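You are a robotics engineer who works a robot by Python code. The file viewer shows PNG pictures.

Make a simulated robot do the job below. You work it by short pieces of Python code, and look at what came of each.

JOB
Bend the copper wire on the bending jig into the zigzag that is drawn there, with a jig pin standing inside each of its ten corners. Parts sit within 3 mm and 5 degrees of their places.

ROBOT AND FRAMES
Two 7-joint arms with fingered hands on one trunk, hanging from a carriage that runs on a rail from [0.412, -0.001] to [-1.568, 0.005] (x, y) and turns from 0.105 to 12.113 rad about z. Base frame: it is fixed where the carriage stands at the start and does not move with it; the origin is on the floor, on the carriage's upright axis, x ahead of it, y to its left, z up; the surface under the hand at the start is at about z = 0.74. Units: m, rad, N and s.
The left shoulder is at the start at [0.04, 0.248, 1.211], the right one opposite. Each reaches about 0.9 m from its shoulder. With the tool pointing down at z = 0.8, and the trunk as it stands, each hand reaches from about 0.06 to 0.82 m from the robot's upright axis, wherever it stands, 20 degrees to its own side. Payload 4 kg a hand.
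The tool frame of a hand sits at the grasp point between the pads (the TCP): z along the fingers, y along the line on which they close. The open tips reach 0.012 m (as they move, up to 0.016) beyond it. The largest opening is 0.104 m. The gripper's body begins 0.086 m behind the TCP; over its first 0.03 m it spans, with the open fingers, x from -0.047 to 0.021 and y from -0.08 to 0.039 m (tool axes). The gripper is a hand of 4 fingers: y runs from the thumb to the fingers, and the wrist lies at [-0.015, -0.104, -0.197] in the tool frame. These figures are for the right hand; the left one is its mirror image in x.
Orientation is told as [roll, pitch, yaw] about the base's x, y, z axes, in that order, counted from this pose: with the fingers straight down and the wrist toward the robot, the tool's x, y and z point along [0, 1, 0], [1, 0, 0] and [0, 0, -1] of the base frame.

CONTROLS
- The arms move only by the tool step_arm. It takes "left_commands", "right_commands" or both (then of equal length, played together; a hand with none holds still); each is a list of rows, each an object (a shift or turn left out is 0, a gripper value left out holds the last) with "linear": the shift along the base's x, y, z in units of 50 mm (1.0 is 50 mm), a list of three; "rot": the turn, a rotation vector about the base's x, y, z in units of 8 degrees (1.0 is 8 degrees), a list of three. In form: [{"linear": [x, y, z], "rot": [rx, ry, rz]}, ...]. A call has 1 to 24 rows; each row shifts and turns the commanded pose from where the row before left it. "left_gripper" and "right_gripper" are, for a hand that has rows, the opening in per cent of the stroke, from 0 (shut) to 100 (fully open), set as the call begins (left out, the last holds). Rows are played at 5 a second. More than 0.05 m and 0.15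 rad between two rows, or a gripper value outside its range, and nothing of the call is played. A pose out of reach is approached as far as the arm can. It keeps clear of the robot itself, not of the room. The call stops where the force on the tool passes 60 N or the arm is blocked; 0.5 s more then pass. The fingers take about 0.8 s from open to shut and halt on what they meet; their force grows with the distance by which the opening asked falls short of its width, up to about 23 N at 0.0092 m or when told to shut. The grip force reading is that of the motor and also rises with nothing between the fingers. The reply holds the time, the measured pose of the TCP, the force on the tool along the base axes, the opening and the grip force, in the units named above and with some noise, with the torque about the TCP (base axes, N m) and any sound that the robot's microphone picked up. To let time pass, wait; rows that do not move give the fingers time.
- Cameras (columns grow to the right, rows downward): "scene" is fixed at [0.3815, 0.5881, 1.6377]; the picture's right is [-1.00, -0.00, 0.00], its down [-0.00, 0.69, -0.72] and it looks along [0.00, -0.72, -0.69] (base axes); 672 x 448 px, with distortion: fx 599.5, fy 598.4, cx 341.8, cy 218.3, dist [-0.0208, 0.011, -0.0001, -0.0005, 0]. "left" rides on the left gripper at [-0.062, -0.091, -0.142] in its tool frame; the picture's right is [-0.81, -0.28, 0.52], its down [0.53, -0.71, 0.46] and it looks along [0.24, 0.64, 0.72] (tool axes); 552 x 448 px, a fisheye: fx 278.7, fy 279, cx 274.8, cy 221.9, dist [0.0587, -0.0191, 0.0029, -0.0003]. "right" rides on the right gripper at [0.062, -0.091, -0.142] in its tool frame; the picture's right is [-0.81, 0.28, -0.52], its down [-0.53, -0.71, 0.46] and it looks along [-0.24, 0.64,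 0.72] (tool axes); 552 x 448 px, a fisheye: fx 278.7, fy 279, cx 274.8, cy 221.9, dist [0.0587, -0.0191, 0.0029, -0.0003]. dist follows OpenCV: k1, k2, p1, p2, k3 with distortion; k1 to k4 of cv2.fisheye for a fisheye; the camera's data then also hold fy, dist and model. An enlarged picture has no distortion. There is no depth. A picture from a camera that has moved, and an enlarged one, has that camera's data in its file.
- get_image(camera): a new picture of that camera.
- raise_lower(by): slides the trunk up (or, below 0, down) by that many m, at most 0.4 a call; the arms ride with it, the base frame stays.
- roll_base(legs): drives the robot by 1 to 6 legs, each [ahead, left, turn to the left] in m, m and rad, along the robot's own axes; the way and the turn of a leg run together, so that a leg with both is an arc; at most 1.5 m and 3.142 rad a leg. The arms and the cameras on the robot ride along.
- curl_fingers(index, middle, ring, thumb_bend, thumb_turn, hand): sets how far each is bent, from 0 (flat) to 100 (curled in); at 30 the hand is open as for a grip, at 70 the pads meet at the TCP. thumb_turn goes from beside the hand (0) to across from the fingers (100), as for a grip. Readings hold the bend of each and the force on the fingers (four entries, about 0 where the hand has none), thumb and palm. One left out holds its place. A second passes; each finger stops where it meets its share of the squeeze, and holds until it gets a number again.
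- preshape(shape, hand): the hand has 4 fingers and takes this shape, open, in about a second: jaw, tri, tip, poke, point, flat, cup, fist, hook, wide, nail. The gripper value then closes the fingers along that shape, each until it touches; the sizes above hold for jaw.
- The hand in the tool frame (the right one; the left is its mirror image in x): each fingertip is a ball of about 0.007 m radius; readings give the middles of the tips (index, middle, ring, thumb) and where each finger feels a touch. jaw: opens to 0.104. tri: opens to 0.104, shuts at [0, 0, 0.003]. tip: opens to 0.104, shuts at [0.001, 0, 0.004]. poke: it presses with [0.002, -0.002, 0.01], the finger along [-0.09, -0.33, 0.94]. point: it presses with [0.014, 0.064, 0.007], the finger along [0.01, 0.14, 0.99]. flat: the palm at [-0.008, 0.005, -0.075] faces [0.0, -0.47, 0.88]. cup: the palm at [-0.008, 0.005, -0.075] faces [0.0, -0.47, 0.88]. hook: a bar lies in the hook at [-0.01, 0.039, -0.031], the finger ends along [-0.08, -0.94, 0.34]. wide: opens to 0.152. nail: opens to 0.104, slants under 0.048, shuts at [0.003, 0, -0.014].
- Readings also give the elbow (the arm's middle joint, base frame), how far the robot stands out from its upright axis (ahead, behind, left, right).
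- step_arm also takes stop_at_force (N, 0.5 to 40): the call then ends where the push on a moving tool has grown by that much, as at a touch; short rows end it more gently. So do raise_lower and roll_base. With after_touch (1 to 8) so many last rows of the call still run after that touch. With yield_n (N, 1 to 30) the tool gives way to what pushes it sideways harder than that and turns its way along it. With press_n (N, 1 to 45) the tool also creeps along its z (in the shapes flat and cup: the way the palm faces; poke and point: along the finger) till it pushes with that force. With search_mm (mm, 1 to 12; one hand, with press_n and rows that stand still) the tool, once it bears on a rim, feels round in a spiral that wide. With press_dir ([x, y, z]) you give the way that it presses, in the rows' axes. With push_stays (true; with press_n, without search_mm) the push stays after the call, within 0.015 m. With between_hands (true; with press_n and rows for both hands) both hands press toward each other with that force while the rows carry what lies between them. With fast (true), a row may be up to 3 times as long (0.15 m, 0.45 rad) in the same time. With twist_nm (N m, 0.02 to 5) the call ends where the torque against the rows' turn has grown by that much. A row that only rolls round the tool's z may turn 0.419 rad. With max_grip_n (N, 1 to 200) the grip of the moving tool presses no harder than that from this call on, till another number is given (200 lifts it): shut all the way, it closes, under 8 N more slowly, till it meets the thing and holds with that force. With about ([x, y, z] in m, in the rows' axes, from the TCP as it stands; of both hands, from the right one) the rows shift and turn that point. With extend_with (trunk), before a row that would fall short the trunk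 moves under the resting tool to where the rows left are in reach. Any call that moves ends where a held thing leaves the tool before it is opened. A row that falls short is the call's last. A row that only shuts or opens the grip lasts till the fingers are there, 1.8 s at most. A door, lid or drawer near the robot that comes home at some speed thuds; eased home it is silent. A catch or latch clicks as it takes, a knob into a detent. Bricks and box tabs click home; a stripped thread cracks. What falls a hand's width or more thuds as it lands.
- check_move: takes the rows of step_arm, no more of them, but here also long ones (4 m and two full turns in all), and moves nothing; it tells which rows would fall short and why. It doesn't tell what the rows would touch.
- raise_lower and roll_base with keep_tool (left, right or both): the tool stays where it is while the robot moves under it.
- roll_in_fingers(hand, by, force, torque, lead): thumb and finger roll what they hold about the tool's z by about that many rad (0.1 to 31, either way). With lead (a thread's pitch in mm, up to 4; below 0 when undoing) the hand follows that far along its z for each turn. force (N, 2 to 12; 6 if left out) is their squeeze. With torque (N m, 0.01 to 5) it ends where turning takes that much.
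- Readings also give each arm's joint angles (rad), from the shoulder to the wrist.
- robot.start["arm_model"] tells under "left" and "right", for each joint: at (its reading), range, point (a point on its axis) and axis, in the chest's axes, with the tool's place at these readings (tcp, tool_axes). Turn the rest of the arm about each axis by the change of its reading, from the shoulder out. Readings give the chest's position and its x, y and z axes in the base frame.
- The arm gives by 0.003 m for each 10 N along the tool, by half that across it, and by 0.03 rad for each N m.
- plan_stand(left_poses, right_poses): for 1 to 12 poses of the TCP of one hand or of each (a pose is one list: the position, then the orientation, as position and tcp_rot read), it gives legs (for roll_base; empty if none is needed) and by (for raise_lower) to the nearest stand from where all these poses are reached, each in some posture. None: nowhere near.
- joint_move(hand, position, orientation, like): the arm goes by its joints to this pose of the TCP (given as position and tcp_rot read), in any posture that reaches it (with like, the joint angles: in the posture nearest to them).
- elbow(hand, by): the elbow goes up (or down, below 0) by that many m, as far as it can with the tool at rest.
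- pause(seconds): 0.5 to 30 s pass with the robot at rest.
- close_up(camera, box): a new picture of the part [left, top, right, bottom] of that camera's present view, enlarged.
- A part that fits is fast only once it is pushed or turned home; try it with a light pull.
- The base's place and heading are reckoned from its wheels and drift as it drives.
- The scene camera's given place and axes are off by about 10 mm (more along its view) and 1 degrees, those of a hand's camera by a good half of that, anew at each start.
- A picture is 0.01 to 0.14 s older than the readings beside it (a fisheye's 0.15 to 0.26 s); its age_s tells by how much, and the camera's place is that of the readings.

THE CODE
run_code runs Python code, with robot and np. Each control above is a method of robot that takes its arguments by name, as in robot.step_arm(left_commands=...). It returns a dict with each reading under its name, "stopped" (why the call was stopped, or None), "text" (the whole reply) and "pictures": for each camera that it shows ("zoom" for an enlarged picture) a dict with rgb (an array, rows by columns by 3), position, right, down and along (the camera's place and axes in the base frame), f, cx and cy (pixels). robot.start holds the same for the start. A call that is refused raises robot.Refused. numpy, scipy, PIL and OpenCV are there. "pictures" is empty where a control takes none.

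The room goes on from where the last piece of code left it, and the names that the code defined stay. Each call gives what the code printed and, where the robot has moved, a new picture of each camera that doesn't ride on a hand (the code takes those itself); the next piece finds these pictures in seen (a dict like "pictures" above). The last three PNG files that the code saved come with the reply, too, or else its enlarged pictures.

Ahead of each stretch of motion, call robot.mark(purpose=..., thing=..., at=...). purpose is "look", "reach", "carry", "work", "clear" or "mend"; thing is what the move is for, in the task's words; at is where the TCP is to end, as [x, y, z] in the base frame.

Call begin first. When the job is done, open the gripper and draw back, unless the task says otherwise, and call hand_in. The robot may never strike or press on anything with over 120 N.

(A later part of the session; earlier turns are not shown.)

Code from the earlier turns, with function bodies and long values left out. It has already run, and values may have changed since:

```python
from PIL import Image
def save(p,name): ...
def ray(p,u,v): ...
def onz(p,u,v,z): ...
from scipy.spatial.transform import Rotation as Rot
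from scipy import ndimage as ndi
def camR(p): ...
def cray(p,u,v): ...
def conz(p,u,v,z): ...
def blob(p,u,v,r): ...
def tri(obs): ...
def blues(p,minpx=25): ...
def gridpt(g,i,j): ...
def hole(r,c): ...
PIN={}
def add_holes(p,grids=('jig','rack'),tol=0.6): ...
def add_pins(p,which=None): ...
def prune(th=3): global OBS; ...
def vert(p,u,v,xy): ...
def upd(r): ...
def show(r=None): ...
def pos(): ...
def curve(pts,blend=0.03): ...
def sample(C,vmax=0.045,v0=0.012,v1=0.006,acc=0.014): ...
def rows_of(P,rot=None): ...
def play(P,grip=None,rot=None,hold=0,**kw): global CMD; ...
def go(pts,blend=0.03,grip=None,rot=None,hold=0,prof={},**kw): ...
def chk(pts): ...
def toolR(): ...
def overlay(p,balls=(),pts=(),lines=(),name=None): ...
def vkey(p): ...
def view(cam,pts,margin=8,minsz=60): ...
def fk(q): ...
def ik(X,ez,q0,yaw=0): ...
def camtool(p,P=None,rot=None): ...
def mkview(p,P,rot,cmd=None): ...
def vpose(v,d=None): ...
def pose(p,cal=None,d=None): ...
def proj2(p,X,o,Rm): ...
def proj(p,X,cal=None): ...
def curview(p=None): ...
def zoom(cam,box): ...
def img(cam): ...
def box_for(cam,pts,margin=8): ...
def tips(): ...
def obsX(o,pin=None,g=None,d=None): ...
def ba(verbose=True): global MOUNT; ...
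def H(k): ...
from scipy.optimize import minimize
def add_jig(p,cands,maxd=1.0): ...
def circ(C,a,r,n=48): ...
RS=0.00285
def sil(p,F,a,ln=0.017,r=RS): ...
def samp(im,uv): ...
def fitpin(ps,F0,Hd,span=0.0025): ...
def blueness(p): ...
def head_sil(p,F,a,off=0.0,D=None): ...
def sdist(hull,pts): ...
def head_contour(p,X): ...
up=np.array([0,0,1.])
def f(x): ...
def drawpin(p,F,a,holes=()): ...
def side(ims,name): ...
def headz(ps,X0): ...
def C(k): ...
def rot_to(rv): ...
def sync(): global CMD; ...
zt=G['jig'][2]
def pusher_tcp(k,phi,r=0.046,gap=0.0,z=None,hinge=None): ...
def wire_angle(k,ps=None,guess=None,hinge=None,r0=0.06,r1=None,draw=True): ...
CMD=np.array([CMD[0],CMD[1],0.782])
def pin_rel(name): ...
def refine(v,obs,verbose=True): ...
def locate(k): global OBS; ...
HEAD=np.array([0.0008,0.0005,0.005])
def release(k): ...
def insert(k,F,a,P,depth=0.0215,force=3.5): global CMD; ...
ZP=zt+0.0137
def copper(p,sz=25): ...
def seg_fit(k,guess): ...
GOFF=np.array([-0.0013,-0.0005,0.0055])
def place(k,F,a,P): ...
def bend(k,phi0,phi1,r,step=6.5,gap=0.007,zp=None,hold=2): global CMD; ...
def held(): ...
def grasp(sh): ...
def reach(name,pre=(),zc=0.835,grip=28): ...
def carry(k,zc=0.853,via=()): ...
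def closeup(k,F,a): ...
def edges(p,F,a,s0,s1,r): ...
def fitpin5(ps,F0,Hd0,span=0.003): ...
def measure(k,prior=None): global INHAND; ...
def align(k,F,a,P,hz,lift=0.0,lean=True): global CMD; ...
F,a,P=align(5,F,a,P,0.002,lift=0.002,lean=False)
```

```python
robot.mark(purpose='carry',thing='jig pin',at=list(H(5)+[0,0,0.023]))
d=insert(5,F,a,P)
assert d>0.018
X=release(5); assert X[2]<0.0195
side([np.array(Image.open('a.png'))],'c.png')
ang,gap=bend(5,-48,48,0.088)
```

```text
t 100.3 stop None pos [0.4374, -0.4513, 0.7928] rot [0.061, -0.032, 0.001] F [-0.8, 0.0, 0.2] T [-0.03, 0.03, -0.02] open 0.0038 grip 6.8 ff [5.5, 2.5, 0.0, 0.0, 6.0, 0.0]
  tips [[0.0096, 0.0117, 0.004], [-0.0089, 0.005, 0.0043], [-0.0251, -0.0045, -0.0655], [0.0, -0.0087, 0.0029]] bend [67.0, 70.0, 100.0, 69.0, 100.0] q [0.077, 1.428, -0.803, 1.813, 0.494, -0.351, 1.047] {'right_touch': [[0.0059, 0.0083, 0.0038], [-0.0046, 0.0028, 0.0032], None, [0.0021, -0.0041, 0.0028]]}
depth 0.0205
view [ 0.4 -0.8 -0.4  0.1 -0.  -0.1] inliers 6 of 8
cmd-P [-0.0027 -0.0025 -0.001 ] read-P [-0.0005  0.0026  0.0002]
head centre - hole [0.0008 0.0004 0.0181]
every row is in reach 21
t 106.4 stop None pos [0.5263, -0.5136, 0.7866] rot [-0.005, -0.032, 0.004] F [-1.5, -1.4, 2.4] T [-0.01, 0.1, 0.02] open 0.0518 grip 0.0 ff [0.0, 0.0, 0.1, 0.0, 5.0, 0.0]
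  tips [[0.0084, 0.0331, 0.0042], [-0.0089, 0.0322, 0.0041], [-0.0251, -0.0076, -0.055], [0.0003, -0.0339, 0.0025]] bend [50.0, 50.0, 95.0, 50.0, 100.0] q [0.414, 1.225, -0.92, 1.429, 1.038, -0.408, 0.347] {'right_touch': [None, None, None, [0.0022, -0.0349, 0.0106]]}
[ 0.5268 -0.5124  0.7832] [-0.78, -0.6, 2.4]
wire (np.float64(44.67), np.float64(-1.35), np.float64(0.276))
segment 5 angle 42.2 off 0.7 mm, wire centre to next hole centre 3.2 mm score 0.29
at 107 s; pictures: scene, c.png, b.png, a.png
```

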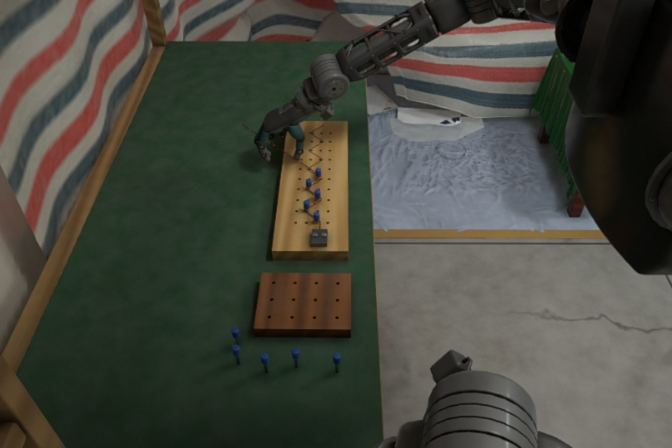

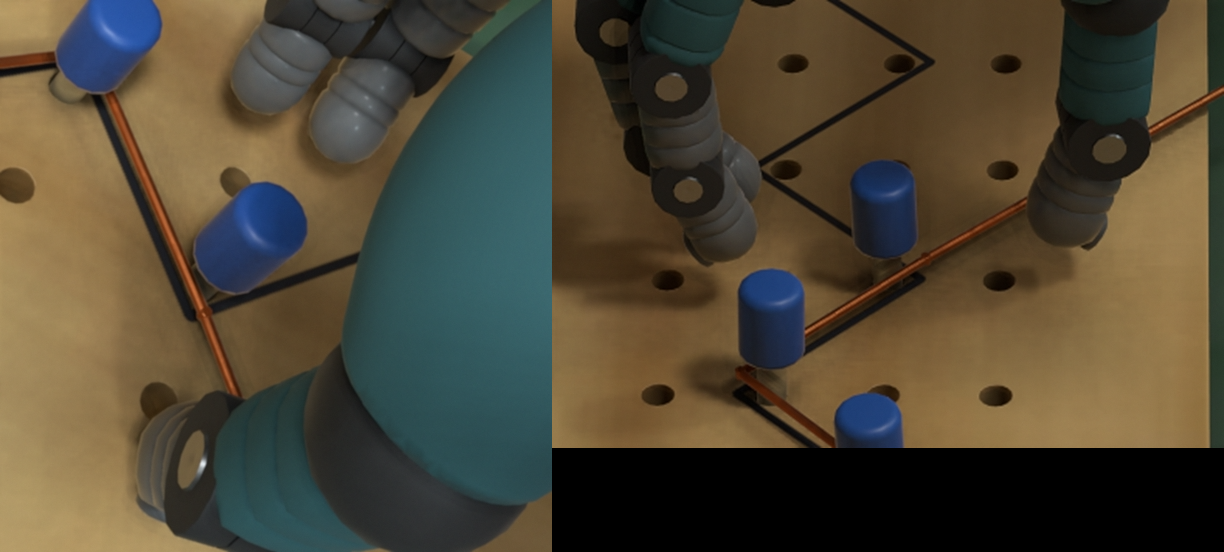

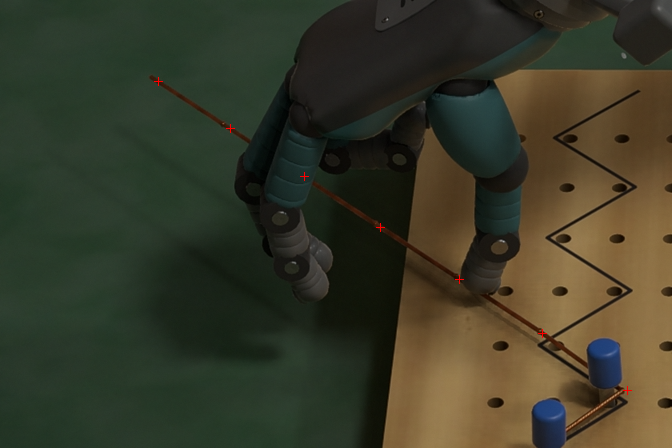

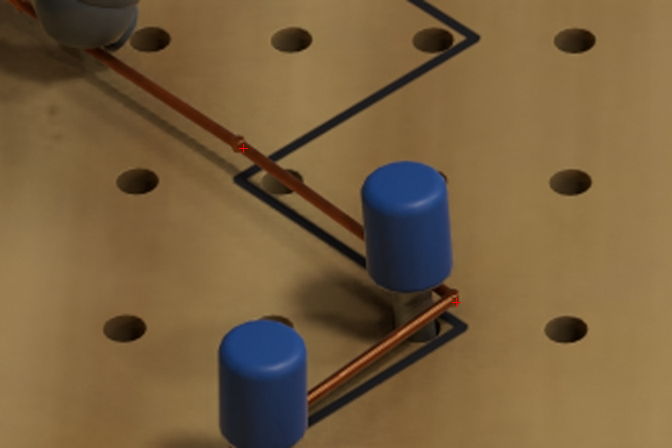

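```python
locate(6); P=vpose(curview())[0]; print('true',P,'cmd',CMD,'height',P[2]-zt)
robot.mark(purpose='mend',thing='copper wire',at=list(pusher_tcp(5,48,0.088)))
zz=ZP-0.0018
play([pusher_tcp(5,44.5,0.088,z=ZP),pusher_tcp(5,42,0.088,z=zz),pusher_tcp(5,43,0.088,z=zz),pusher_tcp(5,46,0.088,z=zz),pusher_tcp(5,48.2,0.088,z=zz)],hold=2); show()
locate(6); P=vpose(curview())[0]; print('true',P,'cmd',CMD,'height',P[2]-zt)
print(wire_angle(5,guess=47)); seg_fit(5,45)
```

```text
view [-0.3 -1.  -0.3 -0.1 -0.   0.1] inliers 10 of 10
true [ 0.5265 -0.5145  0.7862] cmd [ 0.5268 -0.5124  0.7832] height 0.016693350005427154
t 108.7 stop None pos [0.5257, -0.5123, 0.7834] rot [-0.005, -0.033, 0.003] F [-1.6, -0.7, 1.4] T [-0.02, 0.07, 0.04] open 0.0551 grip 0.1 ff [0.0, 0.1, 0.1, 0.0, 2.4, 0.0]
  tips [[0.0084, 0.0331, 0.0042], [-0.0089, 0.0322, 0.0041], [-0.0251, -0.0076, -0.055], [-0.001, -0.0351, 0.0035]] bend [50.0, 50.0, 95.0, 46.0, 100.0] q [0.41, 1.218, -0.92, 1.422, 1.037, -0.403, 0.346] {'right_touch': [None, None, None, [0.0027, -0.0338, 0.0088]]}
view [ 0.6 -0.4 -0.3  0.1 -0.1 -0. ] inliers 10 of 10
true [ 0.5265 -0.514   0.7829] cmd [ 0.5271 -0.5122  0.7814] height 0.013398197892224406
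(np.float64(47.45), np.float64(-2.28), np.float64(0.292))
segment 5 angle 43.9 off 0.8 mm, wire centre to next hole centre 4.7 mm score 0.30
at 109 s; pictures: scene, b.png, a.png
```

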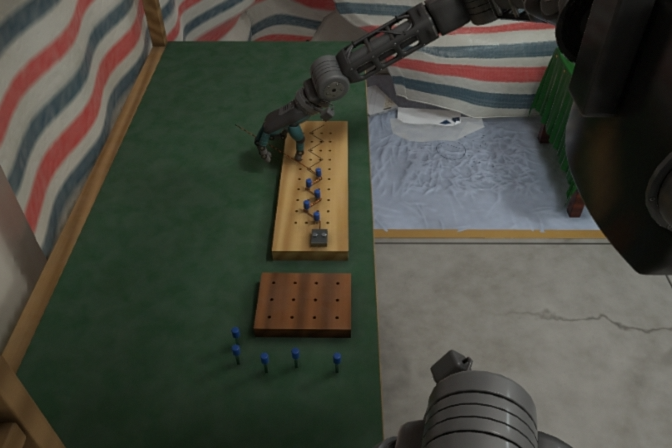

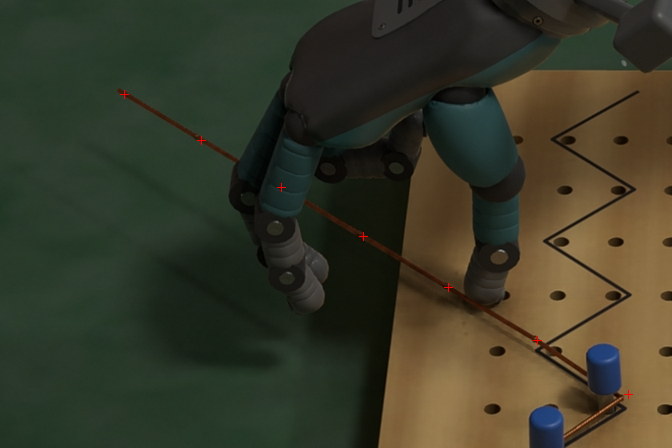

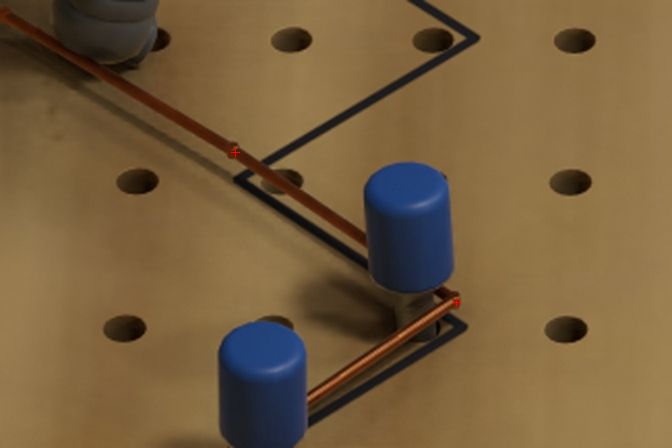

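```python
def reach(name,first=(),pre=(),zc=0.835,grip=28):
    tg=PIN[name]+GOFF+[0.0010,-0.0002,0]
    robot.mark(purpose='reach',thing='jig pin',at=list(tg))
    st=pre[-1] if len(pre) else CMD
    pts=list(pre)+[np.r_[st[:2],zc],np.r_[tg[:2],zc+0.012],tg]
    c=chk(pts); print(c); assert 'every row' in c
    P_=sample(curve([CMD]+pts,[0.005]*len(pre)+[0.028,0.026]),v0=0.008,v1=0.004,vmax=0.049)
    play(P_,grip=grip,rot=rot_to([0,0,0]),hold=3)
    show()
    X,q=pin_rel(name); P=vpose(curview())[0]
    print('pin moved by',X-PIN[name],'fit',round(q,2),'needed shift',X+GOFF-P,'cmd-P',CMD-P); return X+GOFF-P
robot.mark(purpose='work',thing='copper wire',at=list(pusher_tcp(5,49.6,0.088,z=zz)))
play([pusher_tcp(5,49.6,0.088,z=zz)])
sh=reach('J',pre=[pusher_tcp(5,46.5,0.088,z=ZP+0.004)])
im=np.array(Image.open('a.png')); seg_fit(5,45); side([im],'b.png')
```

```text
every row is in reach
t 113.2 stop None pos [0.5678, -0.0212, 0.7874] rot [0.002, -0.004, -0.003] F [-1.3, 0.1, -0.3] T [0.01, 0.01, -0.03] open 0.0283 grip 0.1 ff [0.0, 0.0, 0.0, 0.0, 0.0, 0.0]
  tips [[0.0089, 0.0203, 0.0037], [-0.0088, 0.0207, 0.0026], [-0.026, -0.0073, -0.0557], [0.0001, -0.0222, 0.0027]] bend [59.0, 59.0, 95.0, 59.0, 100.0] q [0.627, 0.265, -1.089, 1.414, 0.112, -1.171, 1.065] {'right_touch': [None, None, None, [0.004, -0.0307, 0.0069]]}
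pin moved by [ 0.0011 -0.0011  0.    ] fit 0.07 needed shift [ 0.001  -0.0022 -0.0018] cmd-P [ 0.0009 -0.0013 -0.0018]
segment 5 angle 46.8 off 0.8 mm, wire centre to next hole centre 6.9 mm score 0.31
at 113 s; pictures: scene, a.png, b.png
```

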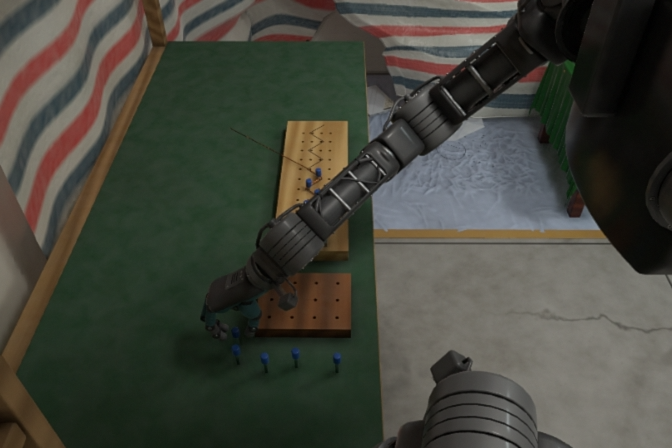

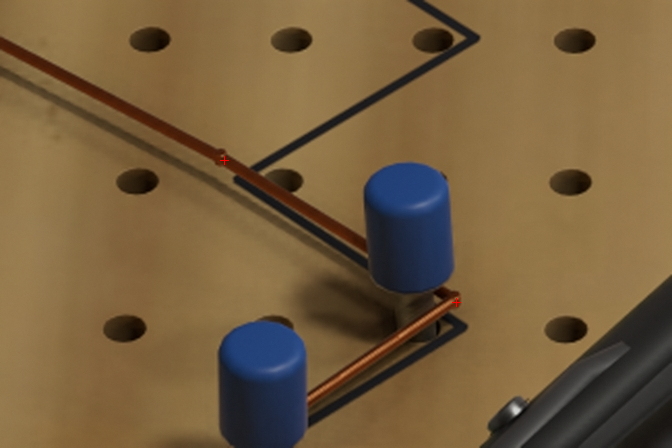

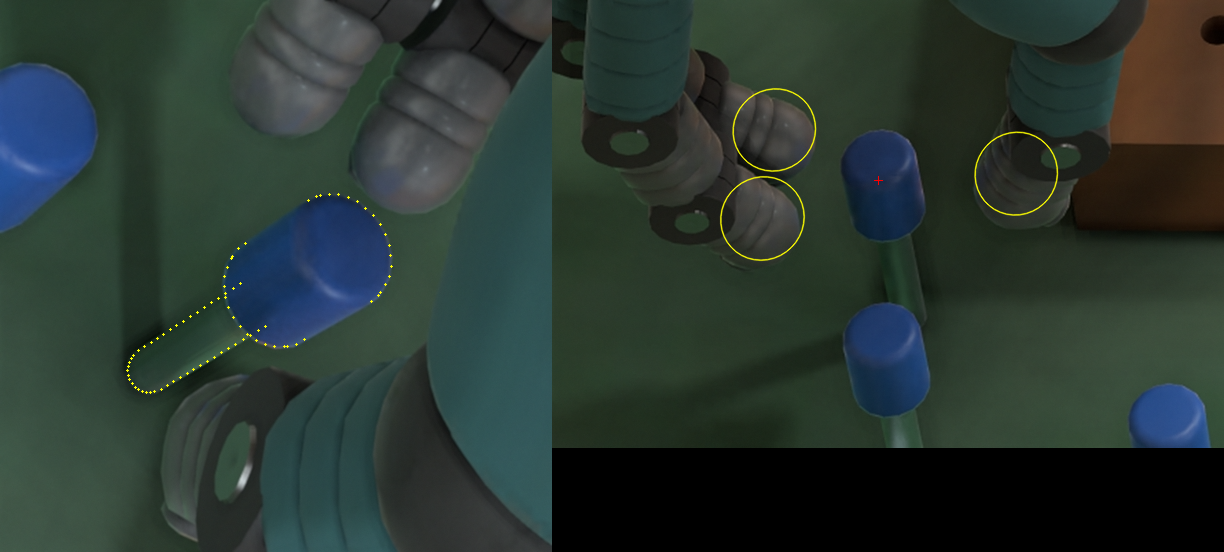

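```python
grasp(np.array([0.0002,-0.002,0]))
F,a,P=carry(6)
```

```text
grip 0.0066 [2.2, 3.2, 0.1, 0.0, 4.3, 0.2] [[0.0054, 0.0062, 0.004], [-0.0049, 0.0083, 0.0032], None, [0.0002, -0.0036, 0.0026]]
every row is in reach
t 118.8 stop None pos [0.4592, -0.4844, 0.8274] rot [0.002, -0.004, -0.003] F [-0.8, 0.1, -0.1] T [0.0, -0.01, 0.0] open 0.0075 grip 7.0 ff [2.8, 3.6, 0.0, 0.0, 5.4, 0.0]
  tips [[0.0083, 0.0113, 0.0044], [-0.01, 0.0115, 0.0034], [-0.0254, -0.0036, -0.0658], [0.0, -0.0081, 0.0033]] bend [68.0, 68.0, 100.0, 68.0, 100.0] q [0.218, 1.48, -0.845, 1.791, 0.787, -0.421, 0.77] {'right_touch': [[0.0044, 0.0067, 0.0028], [-0.0063, 0.0072, 0.0033], None, [-0.0011, -0.0022, 0.0029]]}
view [-0.5 -0.7 -1.2 -0.2  0.1 -0.5] inliers 19 of 21
  candidates [([-0.0, -0.8], np.float64(-0.63)), ([0.1, -2.5], np.float64(-0.48)), ([0.1, -1.9], np.float64(-0.47)), ([-0.3, 0.3], np.float64(-0.47))]
foot-tcp [ 0.0007 -0.0003 -0.0456] head-tcp [ 0.0019  0.0001 -0.0057] lean [1.7395 0.5854] foot-hole [-0.0014 -0.0023  0.0116] score -0.63 cmd-P [ 0.0016  0.002  -0.0002]
at 119 s; pictures: scene, a.png
```

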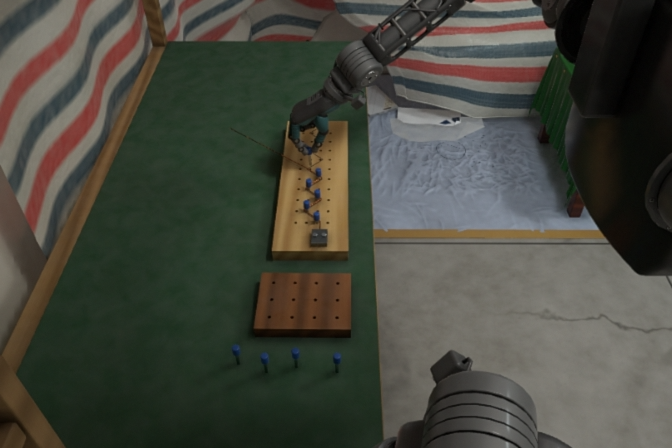

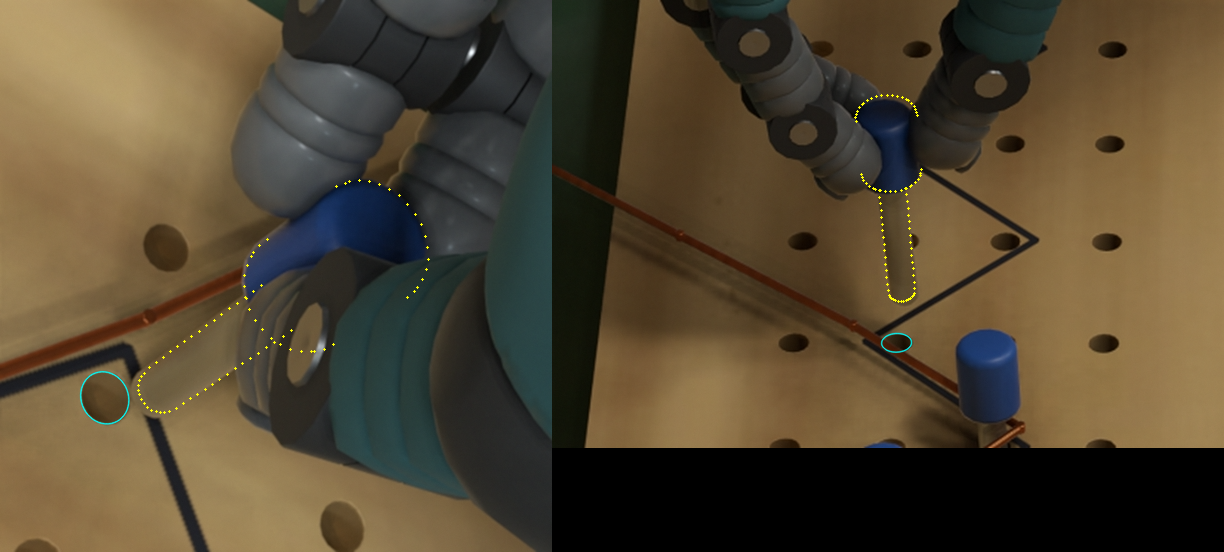

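```python
F,a,P=align(6,F+[0,0.0005,0],a,P,0.003,lean=False)
h,s=closeup(6,F,a)
```

```text
t 120.1 stop None pos [0.4613, -0.4825, 0.8195] rot [0.002, -0.004, -0.003] F [0.7, -0.4, 0.6] T [-0.01, 0.03, 0.02] open 0.0063 grip 7.0 ff [2.7, 3.7, 0.0, 0.1, 5.5, 0.1]
  tips [[0.0083, 0.0113, 0.0044], [-0.01, 0.0115, 0.0034], [-0.0254, -0.0036, -0.0658], [0.0, -0.0081, 0.0033]] bend [68.0, 67.0, 100.0, 69.0, 100.0] q [0.218, 1.452, -0.845, 1.77, 0.771, -0.422, 0.766] {'right_touch': [[0.0039, 0.0075, 0.0036], [-0.0066, 0.0072, 0.0031], None, [-0.0013, -0.003, 0.0027]]}
view [-0.6 -0.9 -1.2  0.1  0.1 -0.2] inliers 16 of 18
  candidates [([1.0, 0.0], np.float64(-0.63)), ([1.0, 0.0], np.float64(-0.63)), ([0.8, 1.3], np.float64(-0.5)), ([1.3, -1.6], np.float64(-0.46))]
foot-tcp [ 0.0016 -0.0003 -0.0459] head-tcp [ 0.002   0.     -0.0059] lean [0.4474 0.4645] foot-hole [ 0.0015 -0.0006  0.0028] score -0.63 cmd-P [ 0.0011  0.0022 -0.0003]
at 120 s; pictures: scene, a.png, b.png, c.png
```

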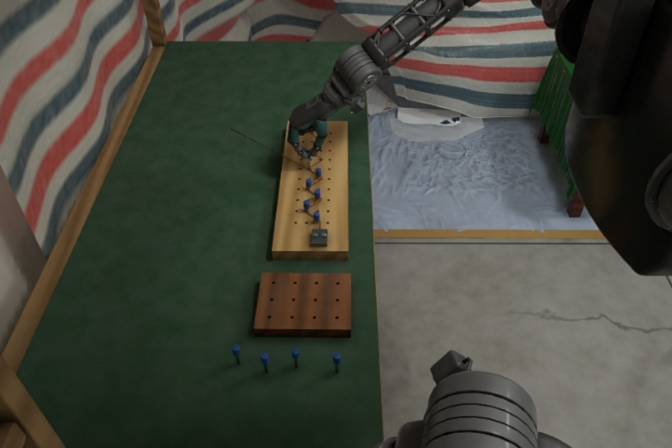

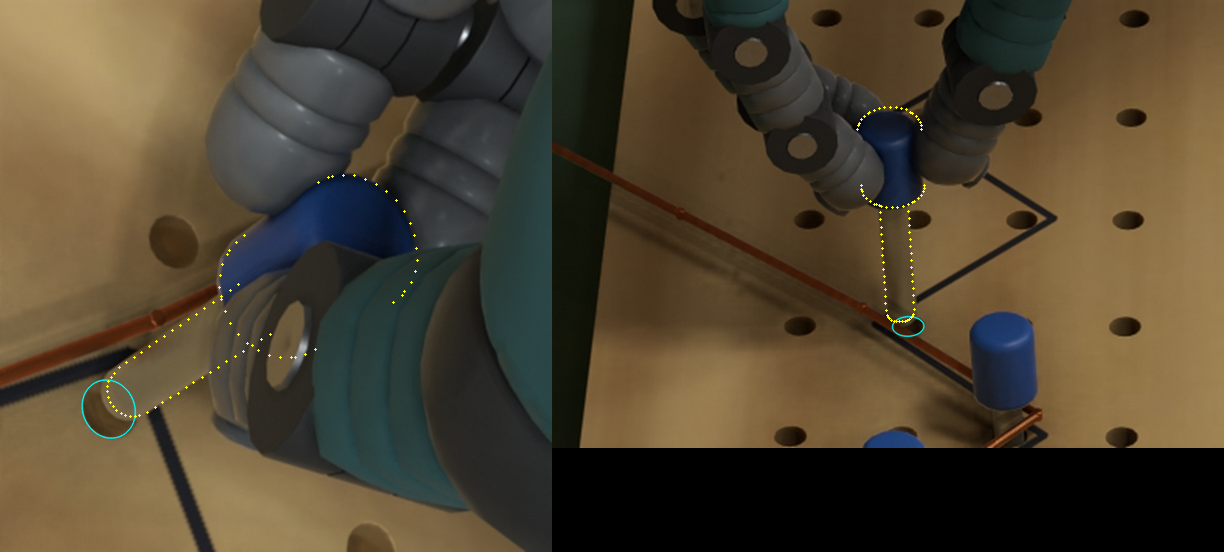

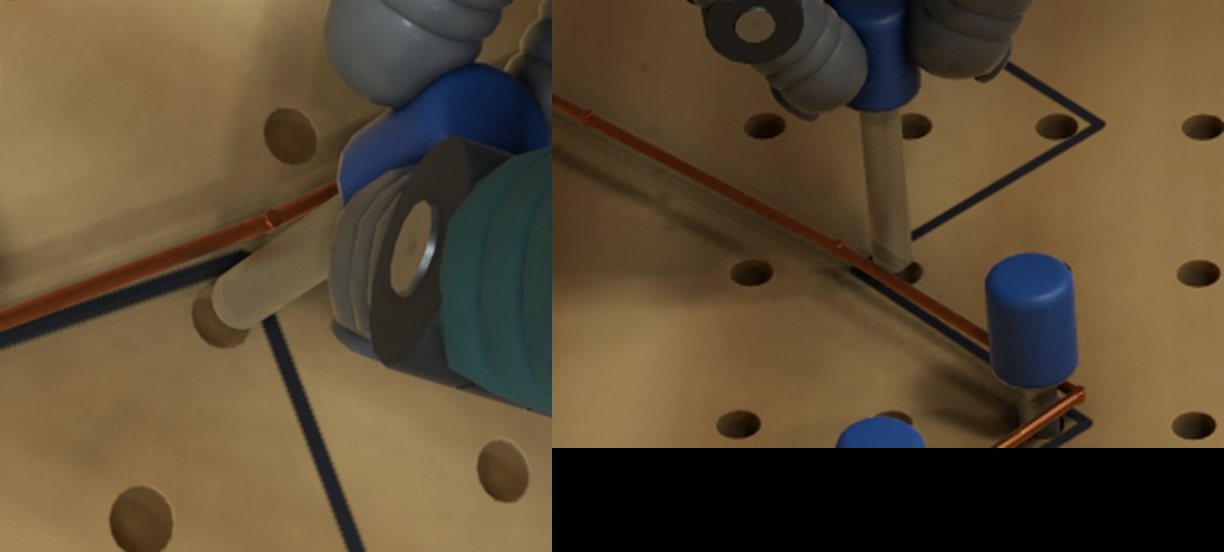

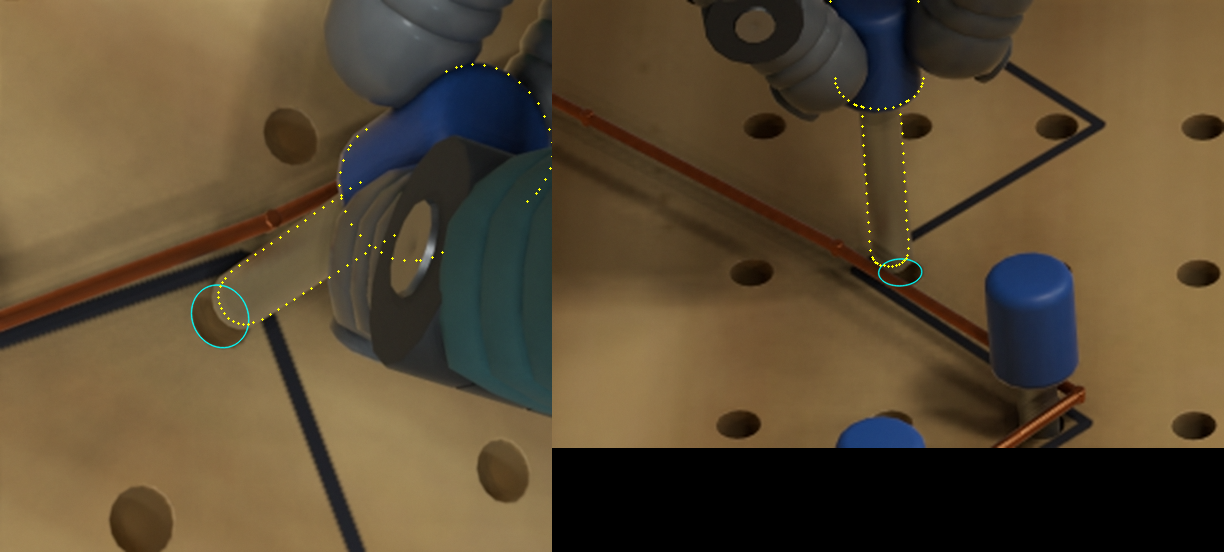

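```python
d=insert(6,F+[-0.0002,0.0001,0],a,P)
assert d>0.018
X=release(6); assert X[2]<0.0195
side([np.array(Image.open('a.png'))],'c.png')
ZP=zt+0.0130
w=wire_angle(6,guess=49); print(w)
ang,gap=bend(6,w[0]+1,-48.6,0.08)
```

```text
t 122.2 stop None pos [0.4599, -0.4813, 0.7945] rot [0.002, -0.004, -0.003] F [-2.3, -0.3, 2.2] T [-0.01, 0.02, -0.02] open 0.0064 grip 7.4 ff [2.2, 3.6, 0.0, 0.1, 7.0, 0.1]
  tips [[0.0083, 0.0095, 0.0036], [-0.01, 0.0115, 0.0034], [-0.0254, -0.0036, -0.0658], [0.0, -0.0081, 0.0033]] bend [68.0, 68.0, 100.0, 69.0, 100.0] q [0.204, 1.396, -0.852, 1.719, 0.726, -0.405, 0.771] {'right_touch': [[0.0039, 0.0059, 0.0027], [-0.006, 0.0063, 0.0026], None, [-0.0015, -0.0038, 0.003]]}
depth 0.0222
view [ 0.3  0.  -1.   0.2 -0.2 -0.2] inliers 13 of 16
cmd-P [-0.0006  0.0016 -0.0011] read-P [-0.0004  0.0007  0.001 ]
head centre - hole [0.0002 0.0001 0.0179]
(np.float64(50.35), np.float64(2.32), np.float64(0.324))
every row is in reach 20
t 128.4 stop None pos [0.3833, -0.5452, 0.7843] rot [0.006, 0.034, -0.001] F [1.7, -0.1, 0.2] T [0.01, -0.01, 0.0] open 0.0523 grip 0.0 ff [1.2, 0.0, 0.0, 0.0, 0.1, 0.1]
  tips [[0.008, 0.0312, 0.0043], [-0.0077, 0.0326, 0.0035], [-0.0251, -0.0066, -0.055], [-0.0004, -0.0352, 0.0026]] bend [51.0, 50.0, 95.0, 50.0, 100.0] q [0.127, 1.595, -1.0, 1.712, 0.63, -0.145, 0.965] {'right_touch': [[0.0114, 0.0289, 0.0065], None, None, None]}
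[ 0.384  -0.5469  0.7825] [1.43, -0.7, 1.35]
wire (np.float64(-50.13), np.float64(0.7), np.float64(0.248))
segment 6 angle -48.1 off -0.9 mm, wire centre to next hole centre 7.7 mm score 0.24
at 128 s; pictures: scene, c.png, b.png, a.png
```

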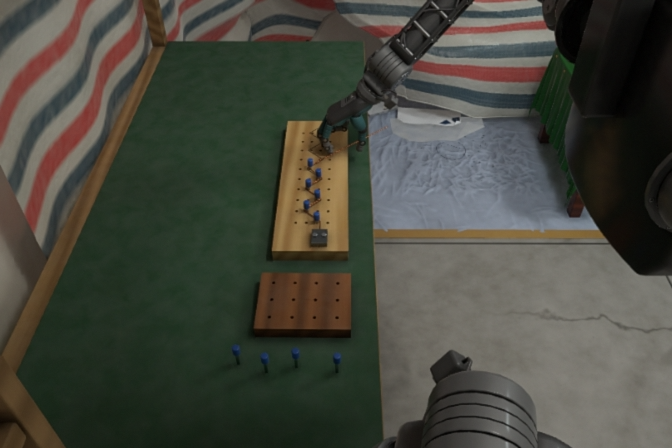

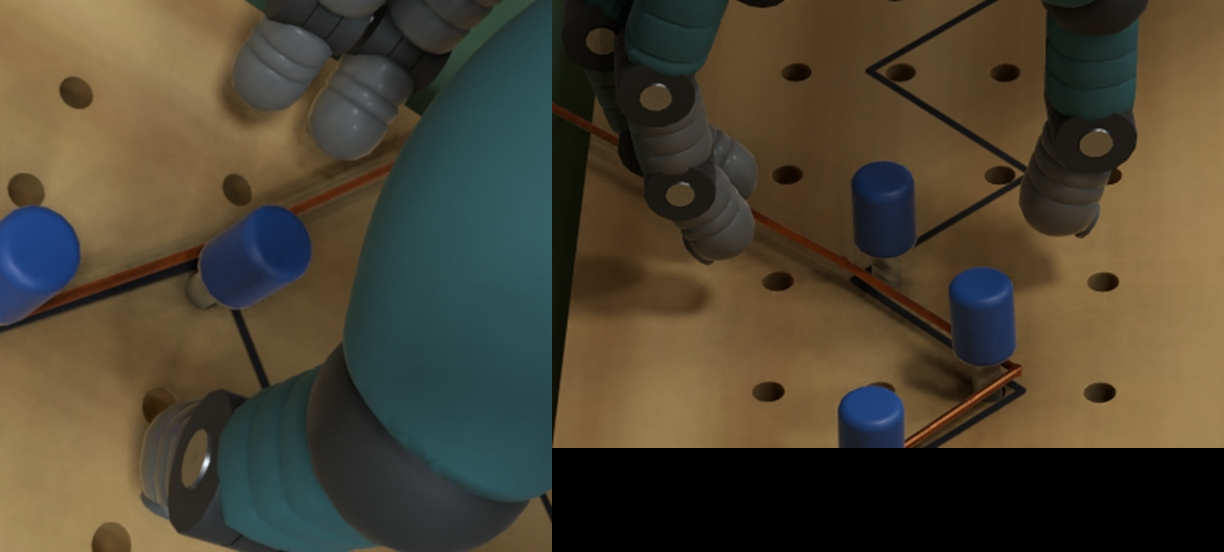

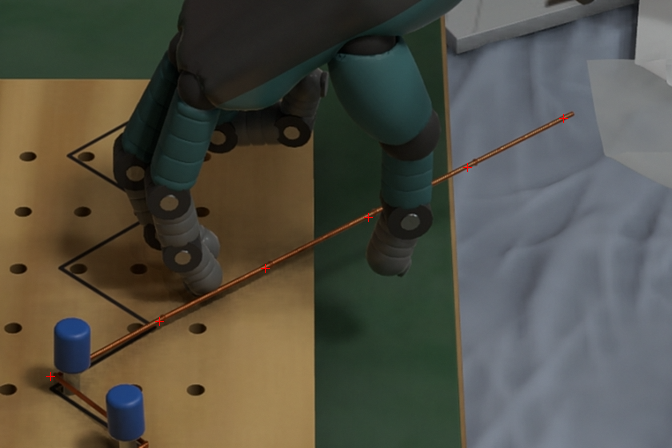

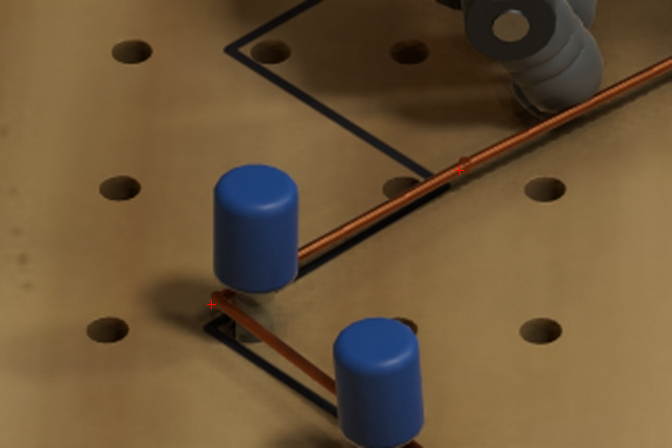

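```python
sh=reach('F',pre=[pusher_tcp(6,-45.5,0.08,z=ZP+0.004)])
```

```text
every row is in reach
t 132.6 stop None pos [0.3951, 0.0313, 0.7875] rot [-0.001, 0.002, -0.001] F [-0.1, 0.5, 0.9] T [0.0, -0.03, -0.01] open 0.027 grip 0.1 ff [0.0, 0.0, 0.1, 0.1, 0.0, 0.0]
  tips [[0.0086, 0.021, 0.0043], [-0.0088, 0.0219, 0.0042], [-0.0243, -0.0069, -0.0556], [0.0002, -0.0218, 0.0021]] bend [59.0, 59.0, 95.0, 60.0, 100.0] q [0.468, 0.321, -1.321, 1.822, -0.094, -1.471, 1.342] {'right_touch': [[0.0114, 0.0289, 0.0065], None, None, None]}
pin moved by [ 0.0014 -0.0008  0.    ] fit 0.09 needed shift [ 0.0008 -0.0022 -0.0012] cmd-P [ 0.0004 -0.0015 -0.0012]
at 133 s; pictures: scene, a.png
```

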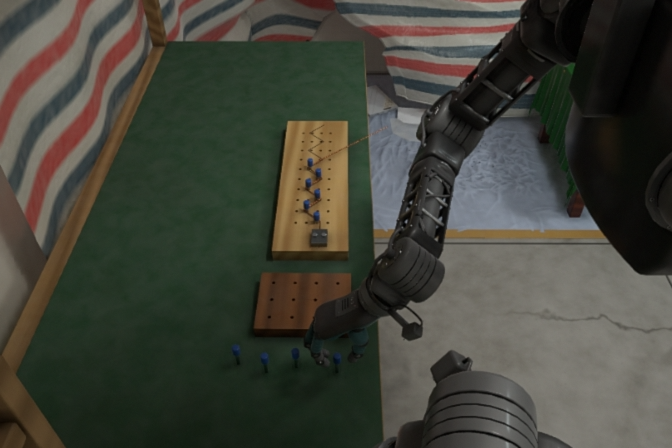

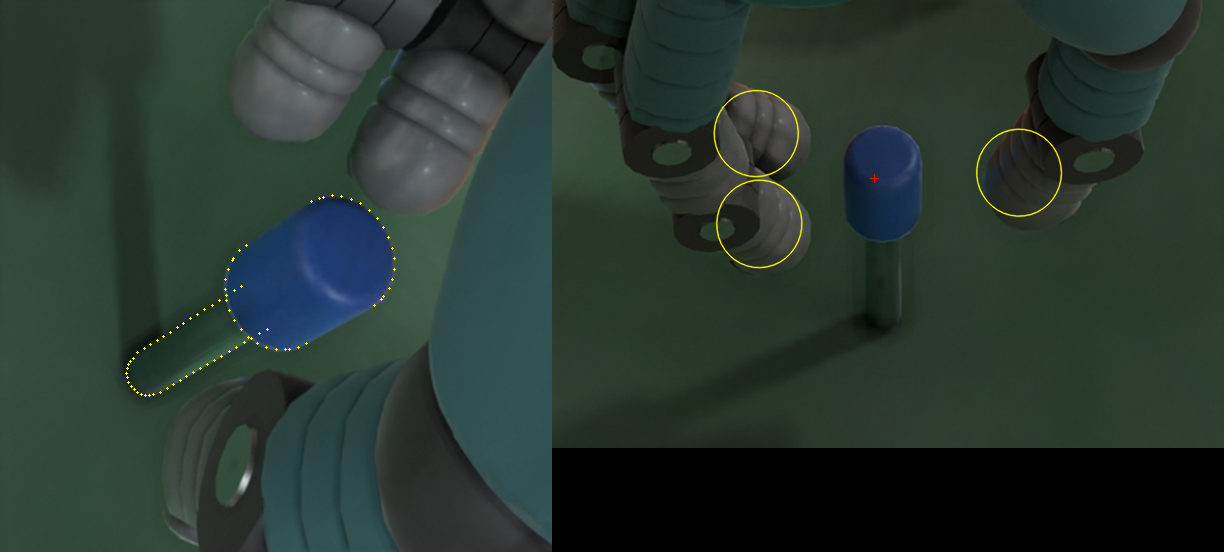

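```python
grasp(np.array([0.0006,-0.0024,0]))
F,a,P=carry(7)
```

```text
grip 0.0062 [2.6, 3.3, 0.0, 0.0, 5.6, 0.0] [[0.005, 0.0063, 0.0036], [-0.0044, 0.0055, 0.0034], None, [0.0003, -0.0041, 0.0028]]
every row is in reach
t 138.5 stop None pos [0.4374, -0.5176, 0.8274] rot [-0.001, 0.002, -0.001] F [0.7, 0.6, 0.4] T [-0.04, 0.02, -0.01] open 0.006 grip 7.0 ff [4.3, 5.6, 0.1, 0.1, 5.7, 0.0]
  tips [[0.0084, 0.0088, 0.0029], [-0.0086, 0.0102, 0.0026], [-0.0248, -0.0042, -0.0667], [-0.0012, -0.0105, 0.003]] bend [70.0, 68.0, 100.0, 68.0, 100.0] q [0.284, 1.564, -0.983, 1.768, 0.848, -0.305, 0.74] {'right_touch': [[0.0039, 0.0053, 0.0029], [-0.0068, 0.0069, 0.0049], None, [-0.0022, -0.0036, 0.0027]]}
view [ 0.3 -0.7 -0.5 -0.2 -0.2  0.5] inliers 14 of 14
  candidates [([0.7, -0.6], np.float64(-0.54)), ([0.8, -0.6], np.float64(-0.54)), ([0.5, 2.2], np.float64(-0.28)), ([0.6, 0.8], np.float64(-0.28))]
foot-tcp [ 0.0011 -0.0002 -0.0456] head-tcp [ 0.002  -0.0002 -0.0056] lean [ 1.3384 -0.0015] foot-hole [-0.0006 -0.0002  0.012 ] score -0.54 cmd-P [ 0.0012 -0.     -0.0007]
at 139 s; pictures: scene, a.png
```

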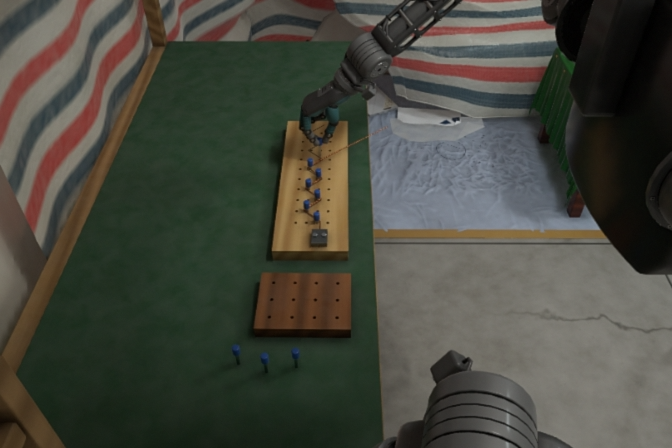

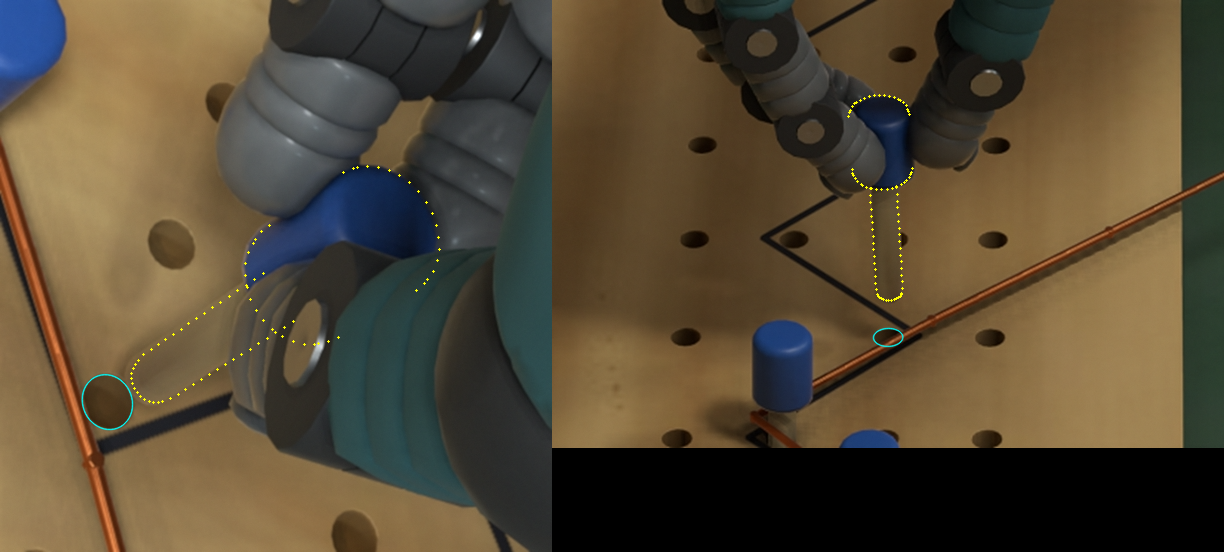

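```python
F,a,P=align(7,F+[0.0003,0,0],a,P,0.003,lean=False)
h,s=closeup(7,F,a)
```

```text
t 139.8 stop None pos [0.4383, -0.5181, 0.8189] rot [-0.001, 0.002, -0.001] F [0.2, 0.0, 0.2] T [0.0, 0.03, -0.02] open 0.0059 grip 7.1 ff [4.4, 5.7, 0.0, 0.0, 5.8, 0.0]
  tips [[0.0084, 0.0088, 0.0029], [-0.0086, 0.0102, 0.0026], [-0.0248, -0.0042, -0.0667], [-0.0012, -0.0105, 0.003]] bend [70.0, 68.0, 100.0, 68.0, 100.0] q [0.281, 1.539, -0.986, 1.744, 0.834, -0.3, 0.74] {'right_touch': [[0.0041, 0.0063, 0.0039], [-0.0061, 0.0074, 0.0043], None, [-0.0022, -0.0037, 0.0032]]}
view [-0.4 -1.1 -0.7 -0.5  0.1 -0.3] inliers 13 of 15
  candidates [([-0.1, 1.4], np.float64(-0.54)), ([0.3, 0.6], np.float64(-0.43)), ([0.1, -0.1], np.float64(-0.35)), ([-1.3, 1.6], np.float64(-0.17))]
foot-tcp [ 0.001   0.0011 -0.0467] head-tcp [ 0.0022 -0.001  -0.0067] lean [ 1.642  -3.0846] foot-hole [0.0002 0.0007 0.0022] score -0.54 cmd-P [ 0.0006  0.0007 -0.0009]
at 140 s; pictures: scene, a.png, b.png, c.png
```

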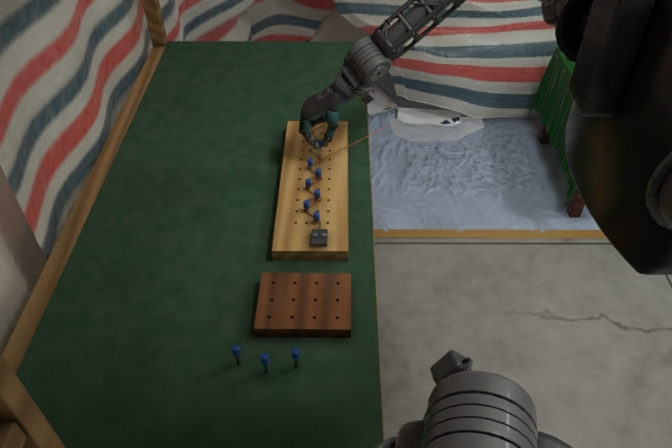

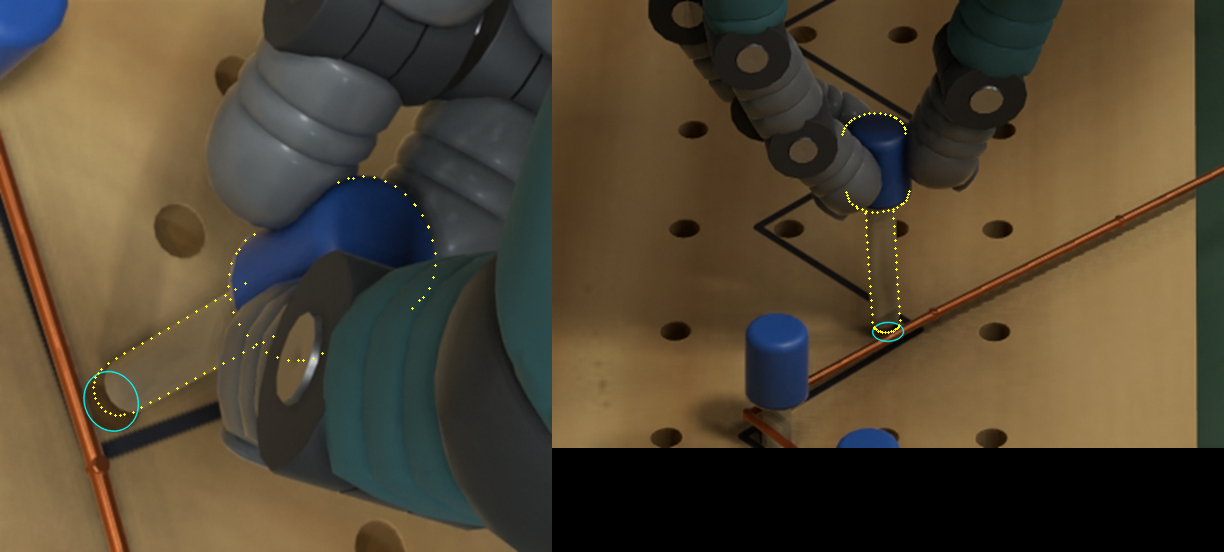

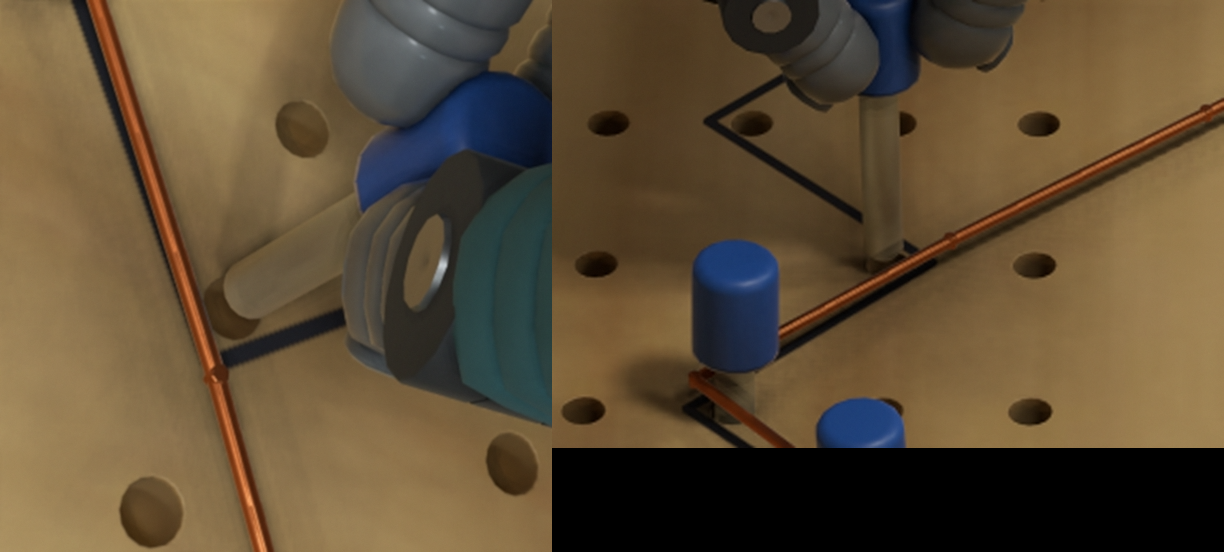

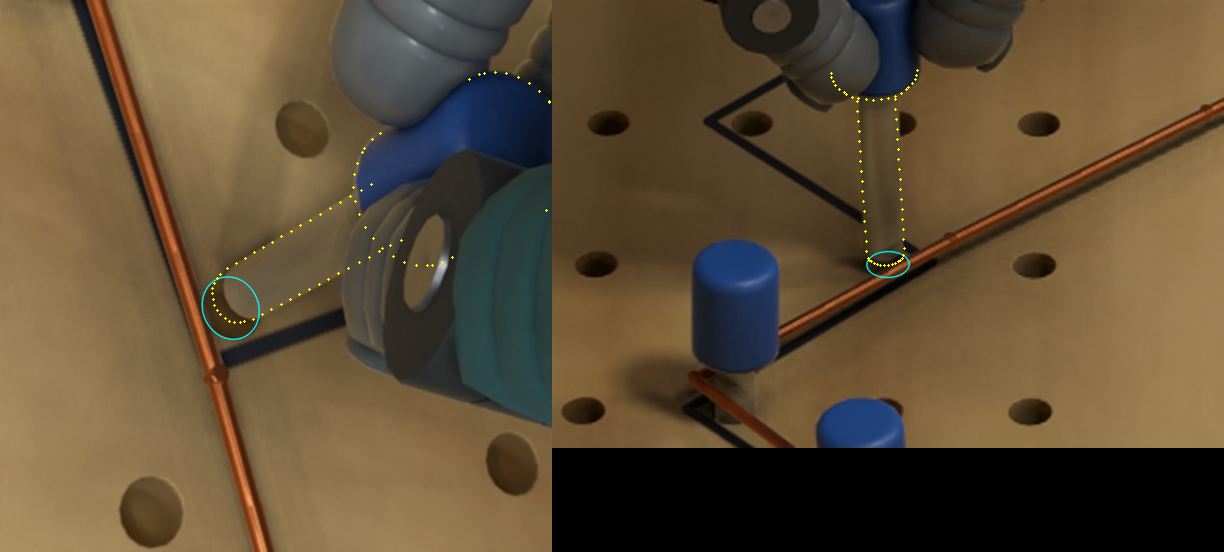

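```python
uh=proj(h,F)[0]+[10,-6]; us=proj(s,F)[0]+[0,-6]
F2,res=tri([(h,*uh),(s,*us)]); print(F2-H(7),res)
a2=np.array([0.022,-0.02,1]);a2/=np.linalg.norm(a2)
assert np.hypot(*(F2-H(7))[:2])<0.0015
d=insert(7,F2,a2,P)
assert d>0.018
X=release(7); assert X[2]<0.0195
side([np.array(Image.open('a.png'))],'c.png')
w=wire_angle(7,guess=-49); print(w)
ang,gap=bend(7,w[0]-1,48.3,0.088)
```

```text
[0.0004 0.0005 0.0034] [array([-2.2724,  1.9217]), array([-1.5257, -1.1925])]
t 141.9 stop None pos [0.4366, -0.5186, 0.7948] rot [-0.001, 0.001, -0.001] F [1.1, -1.0, 0.9] T [0.01, -0.01, 0.03] open 0.0051 grip 6.9 ff [3.8, 6.2, 0.0, 0.0, 6.2, 0.1]
  tips [[0.0089, 0.0077, 0.0034], [-0.0079, 0.0112, 0.0038], [-0.0248, -0.0042, -0.0667], [-0.0012, -0.0105, 0.003]] bend [69.0, 67.0, 100.0, 68.0, 100.0] q [0.262, 1.482, -0.991, 1.689, 0.771, -0.281, 0.766] {'right_touch': [[0.0046, 0.005, 0.0039], [-0.0045, 0.007, 0.0047], None, [-0.0008, -0.0041, 0.0031]]}
depth 0.0207
view [ 0.9 -0.5 -0.5 -0.3 -0.1  1.1] inliers 8 of 11
cmd-P [ 0.0003  0.0004 -0.0009] read-P [-0.0013  0.0004  0.001 ]
head centre - hole [ 0.0005 -0.0005  0.0176]
(np.float64(-49.19), np.float64(-2.82), np.float64(0.249))
every row is in reach 21
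t 150.0 stop None pos [0.5263, -0.5827, 0.7831] rot [-0.003, -0.033, 0.001] F [-0.8, -0.5, 0.7] T [0.01, 0.03, 0.02] open 0.0513 grip 0.0 ff [0.0, 0.0, 0.1, 0.0, 1.1, 0.0]
  tips [[0.0089, 0.0336, 0.0037], [-0.0094, 0.033, 0.0036], [-0.0251, -0.0068, -0.0548], [0.0, -0.0335, 0.0034]] bend [50.0, 50.0, 95.0, 51.0, 100.0] q [0.124, 0.995, -0.271, 1.213, 1.234, -0.614, -0.276] {'right_touch': [None, None, None, [0.0049, -0.0285, 0.007]]}
[ 0.527  -0.583   0.7825] [-1.24, -0.97, 0.58]
wire (np.float64(49.26), np.float64(-1.22), np.float64(0.294))
segment 7 angle 47.0 off 0.9 mm, wire centre to next hole centre 7.1 mm score 0.31
at 150 s; pictures: scene, c.png, b.png, a.png
```

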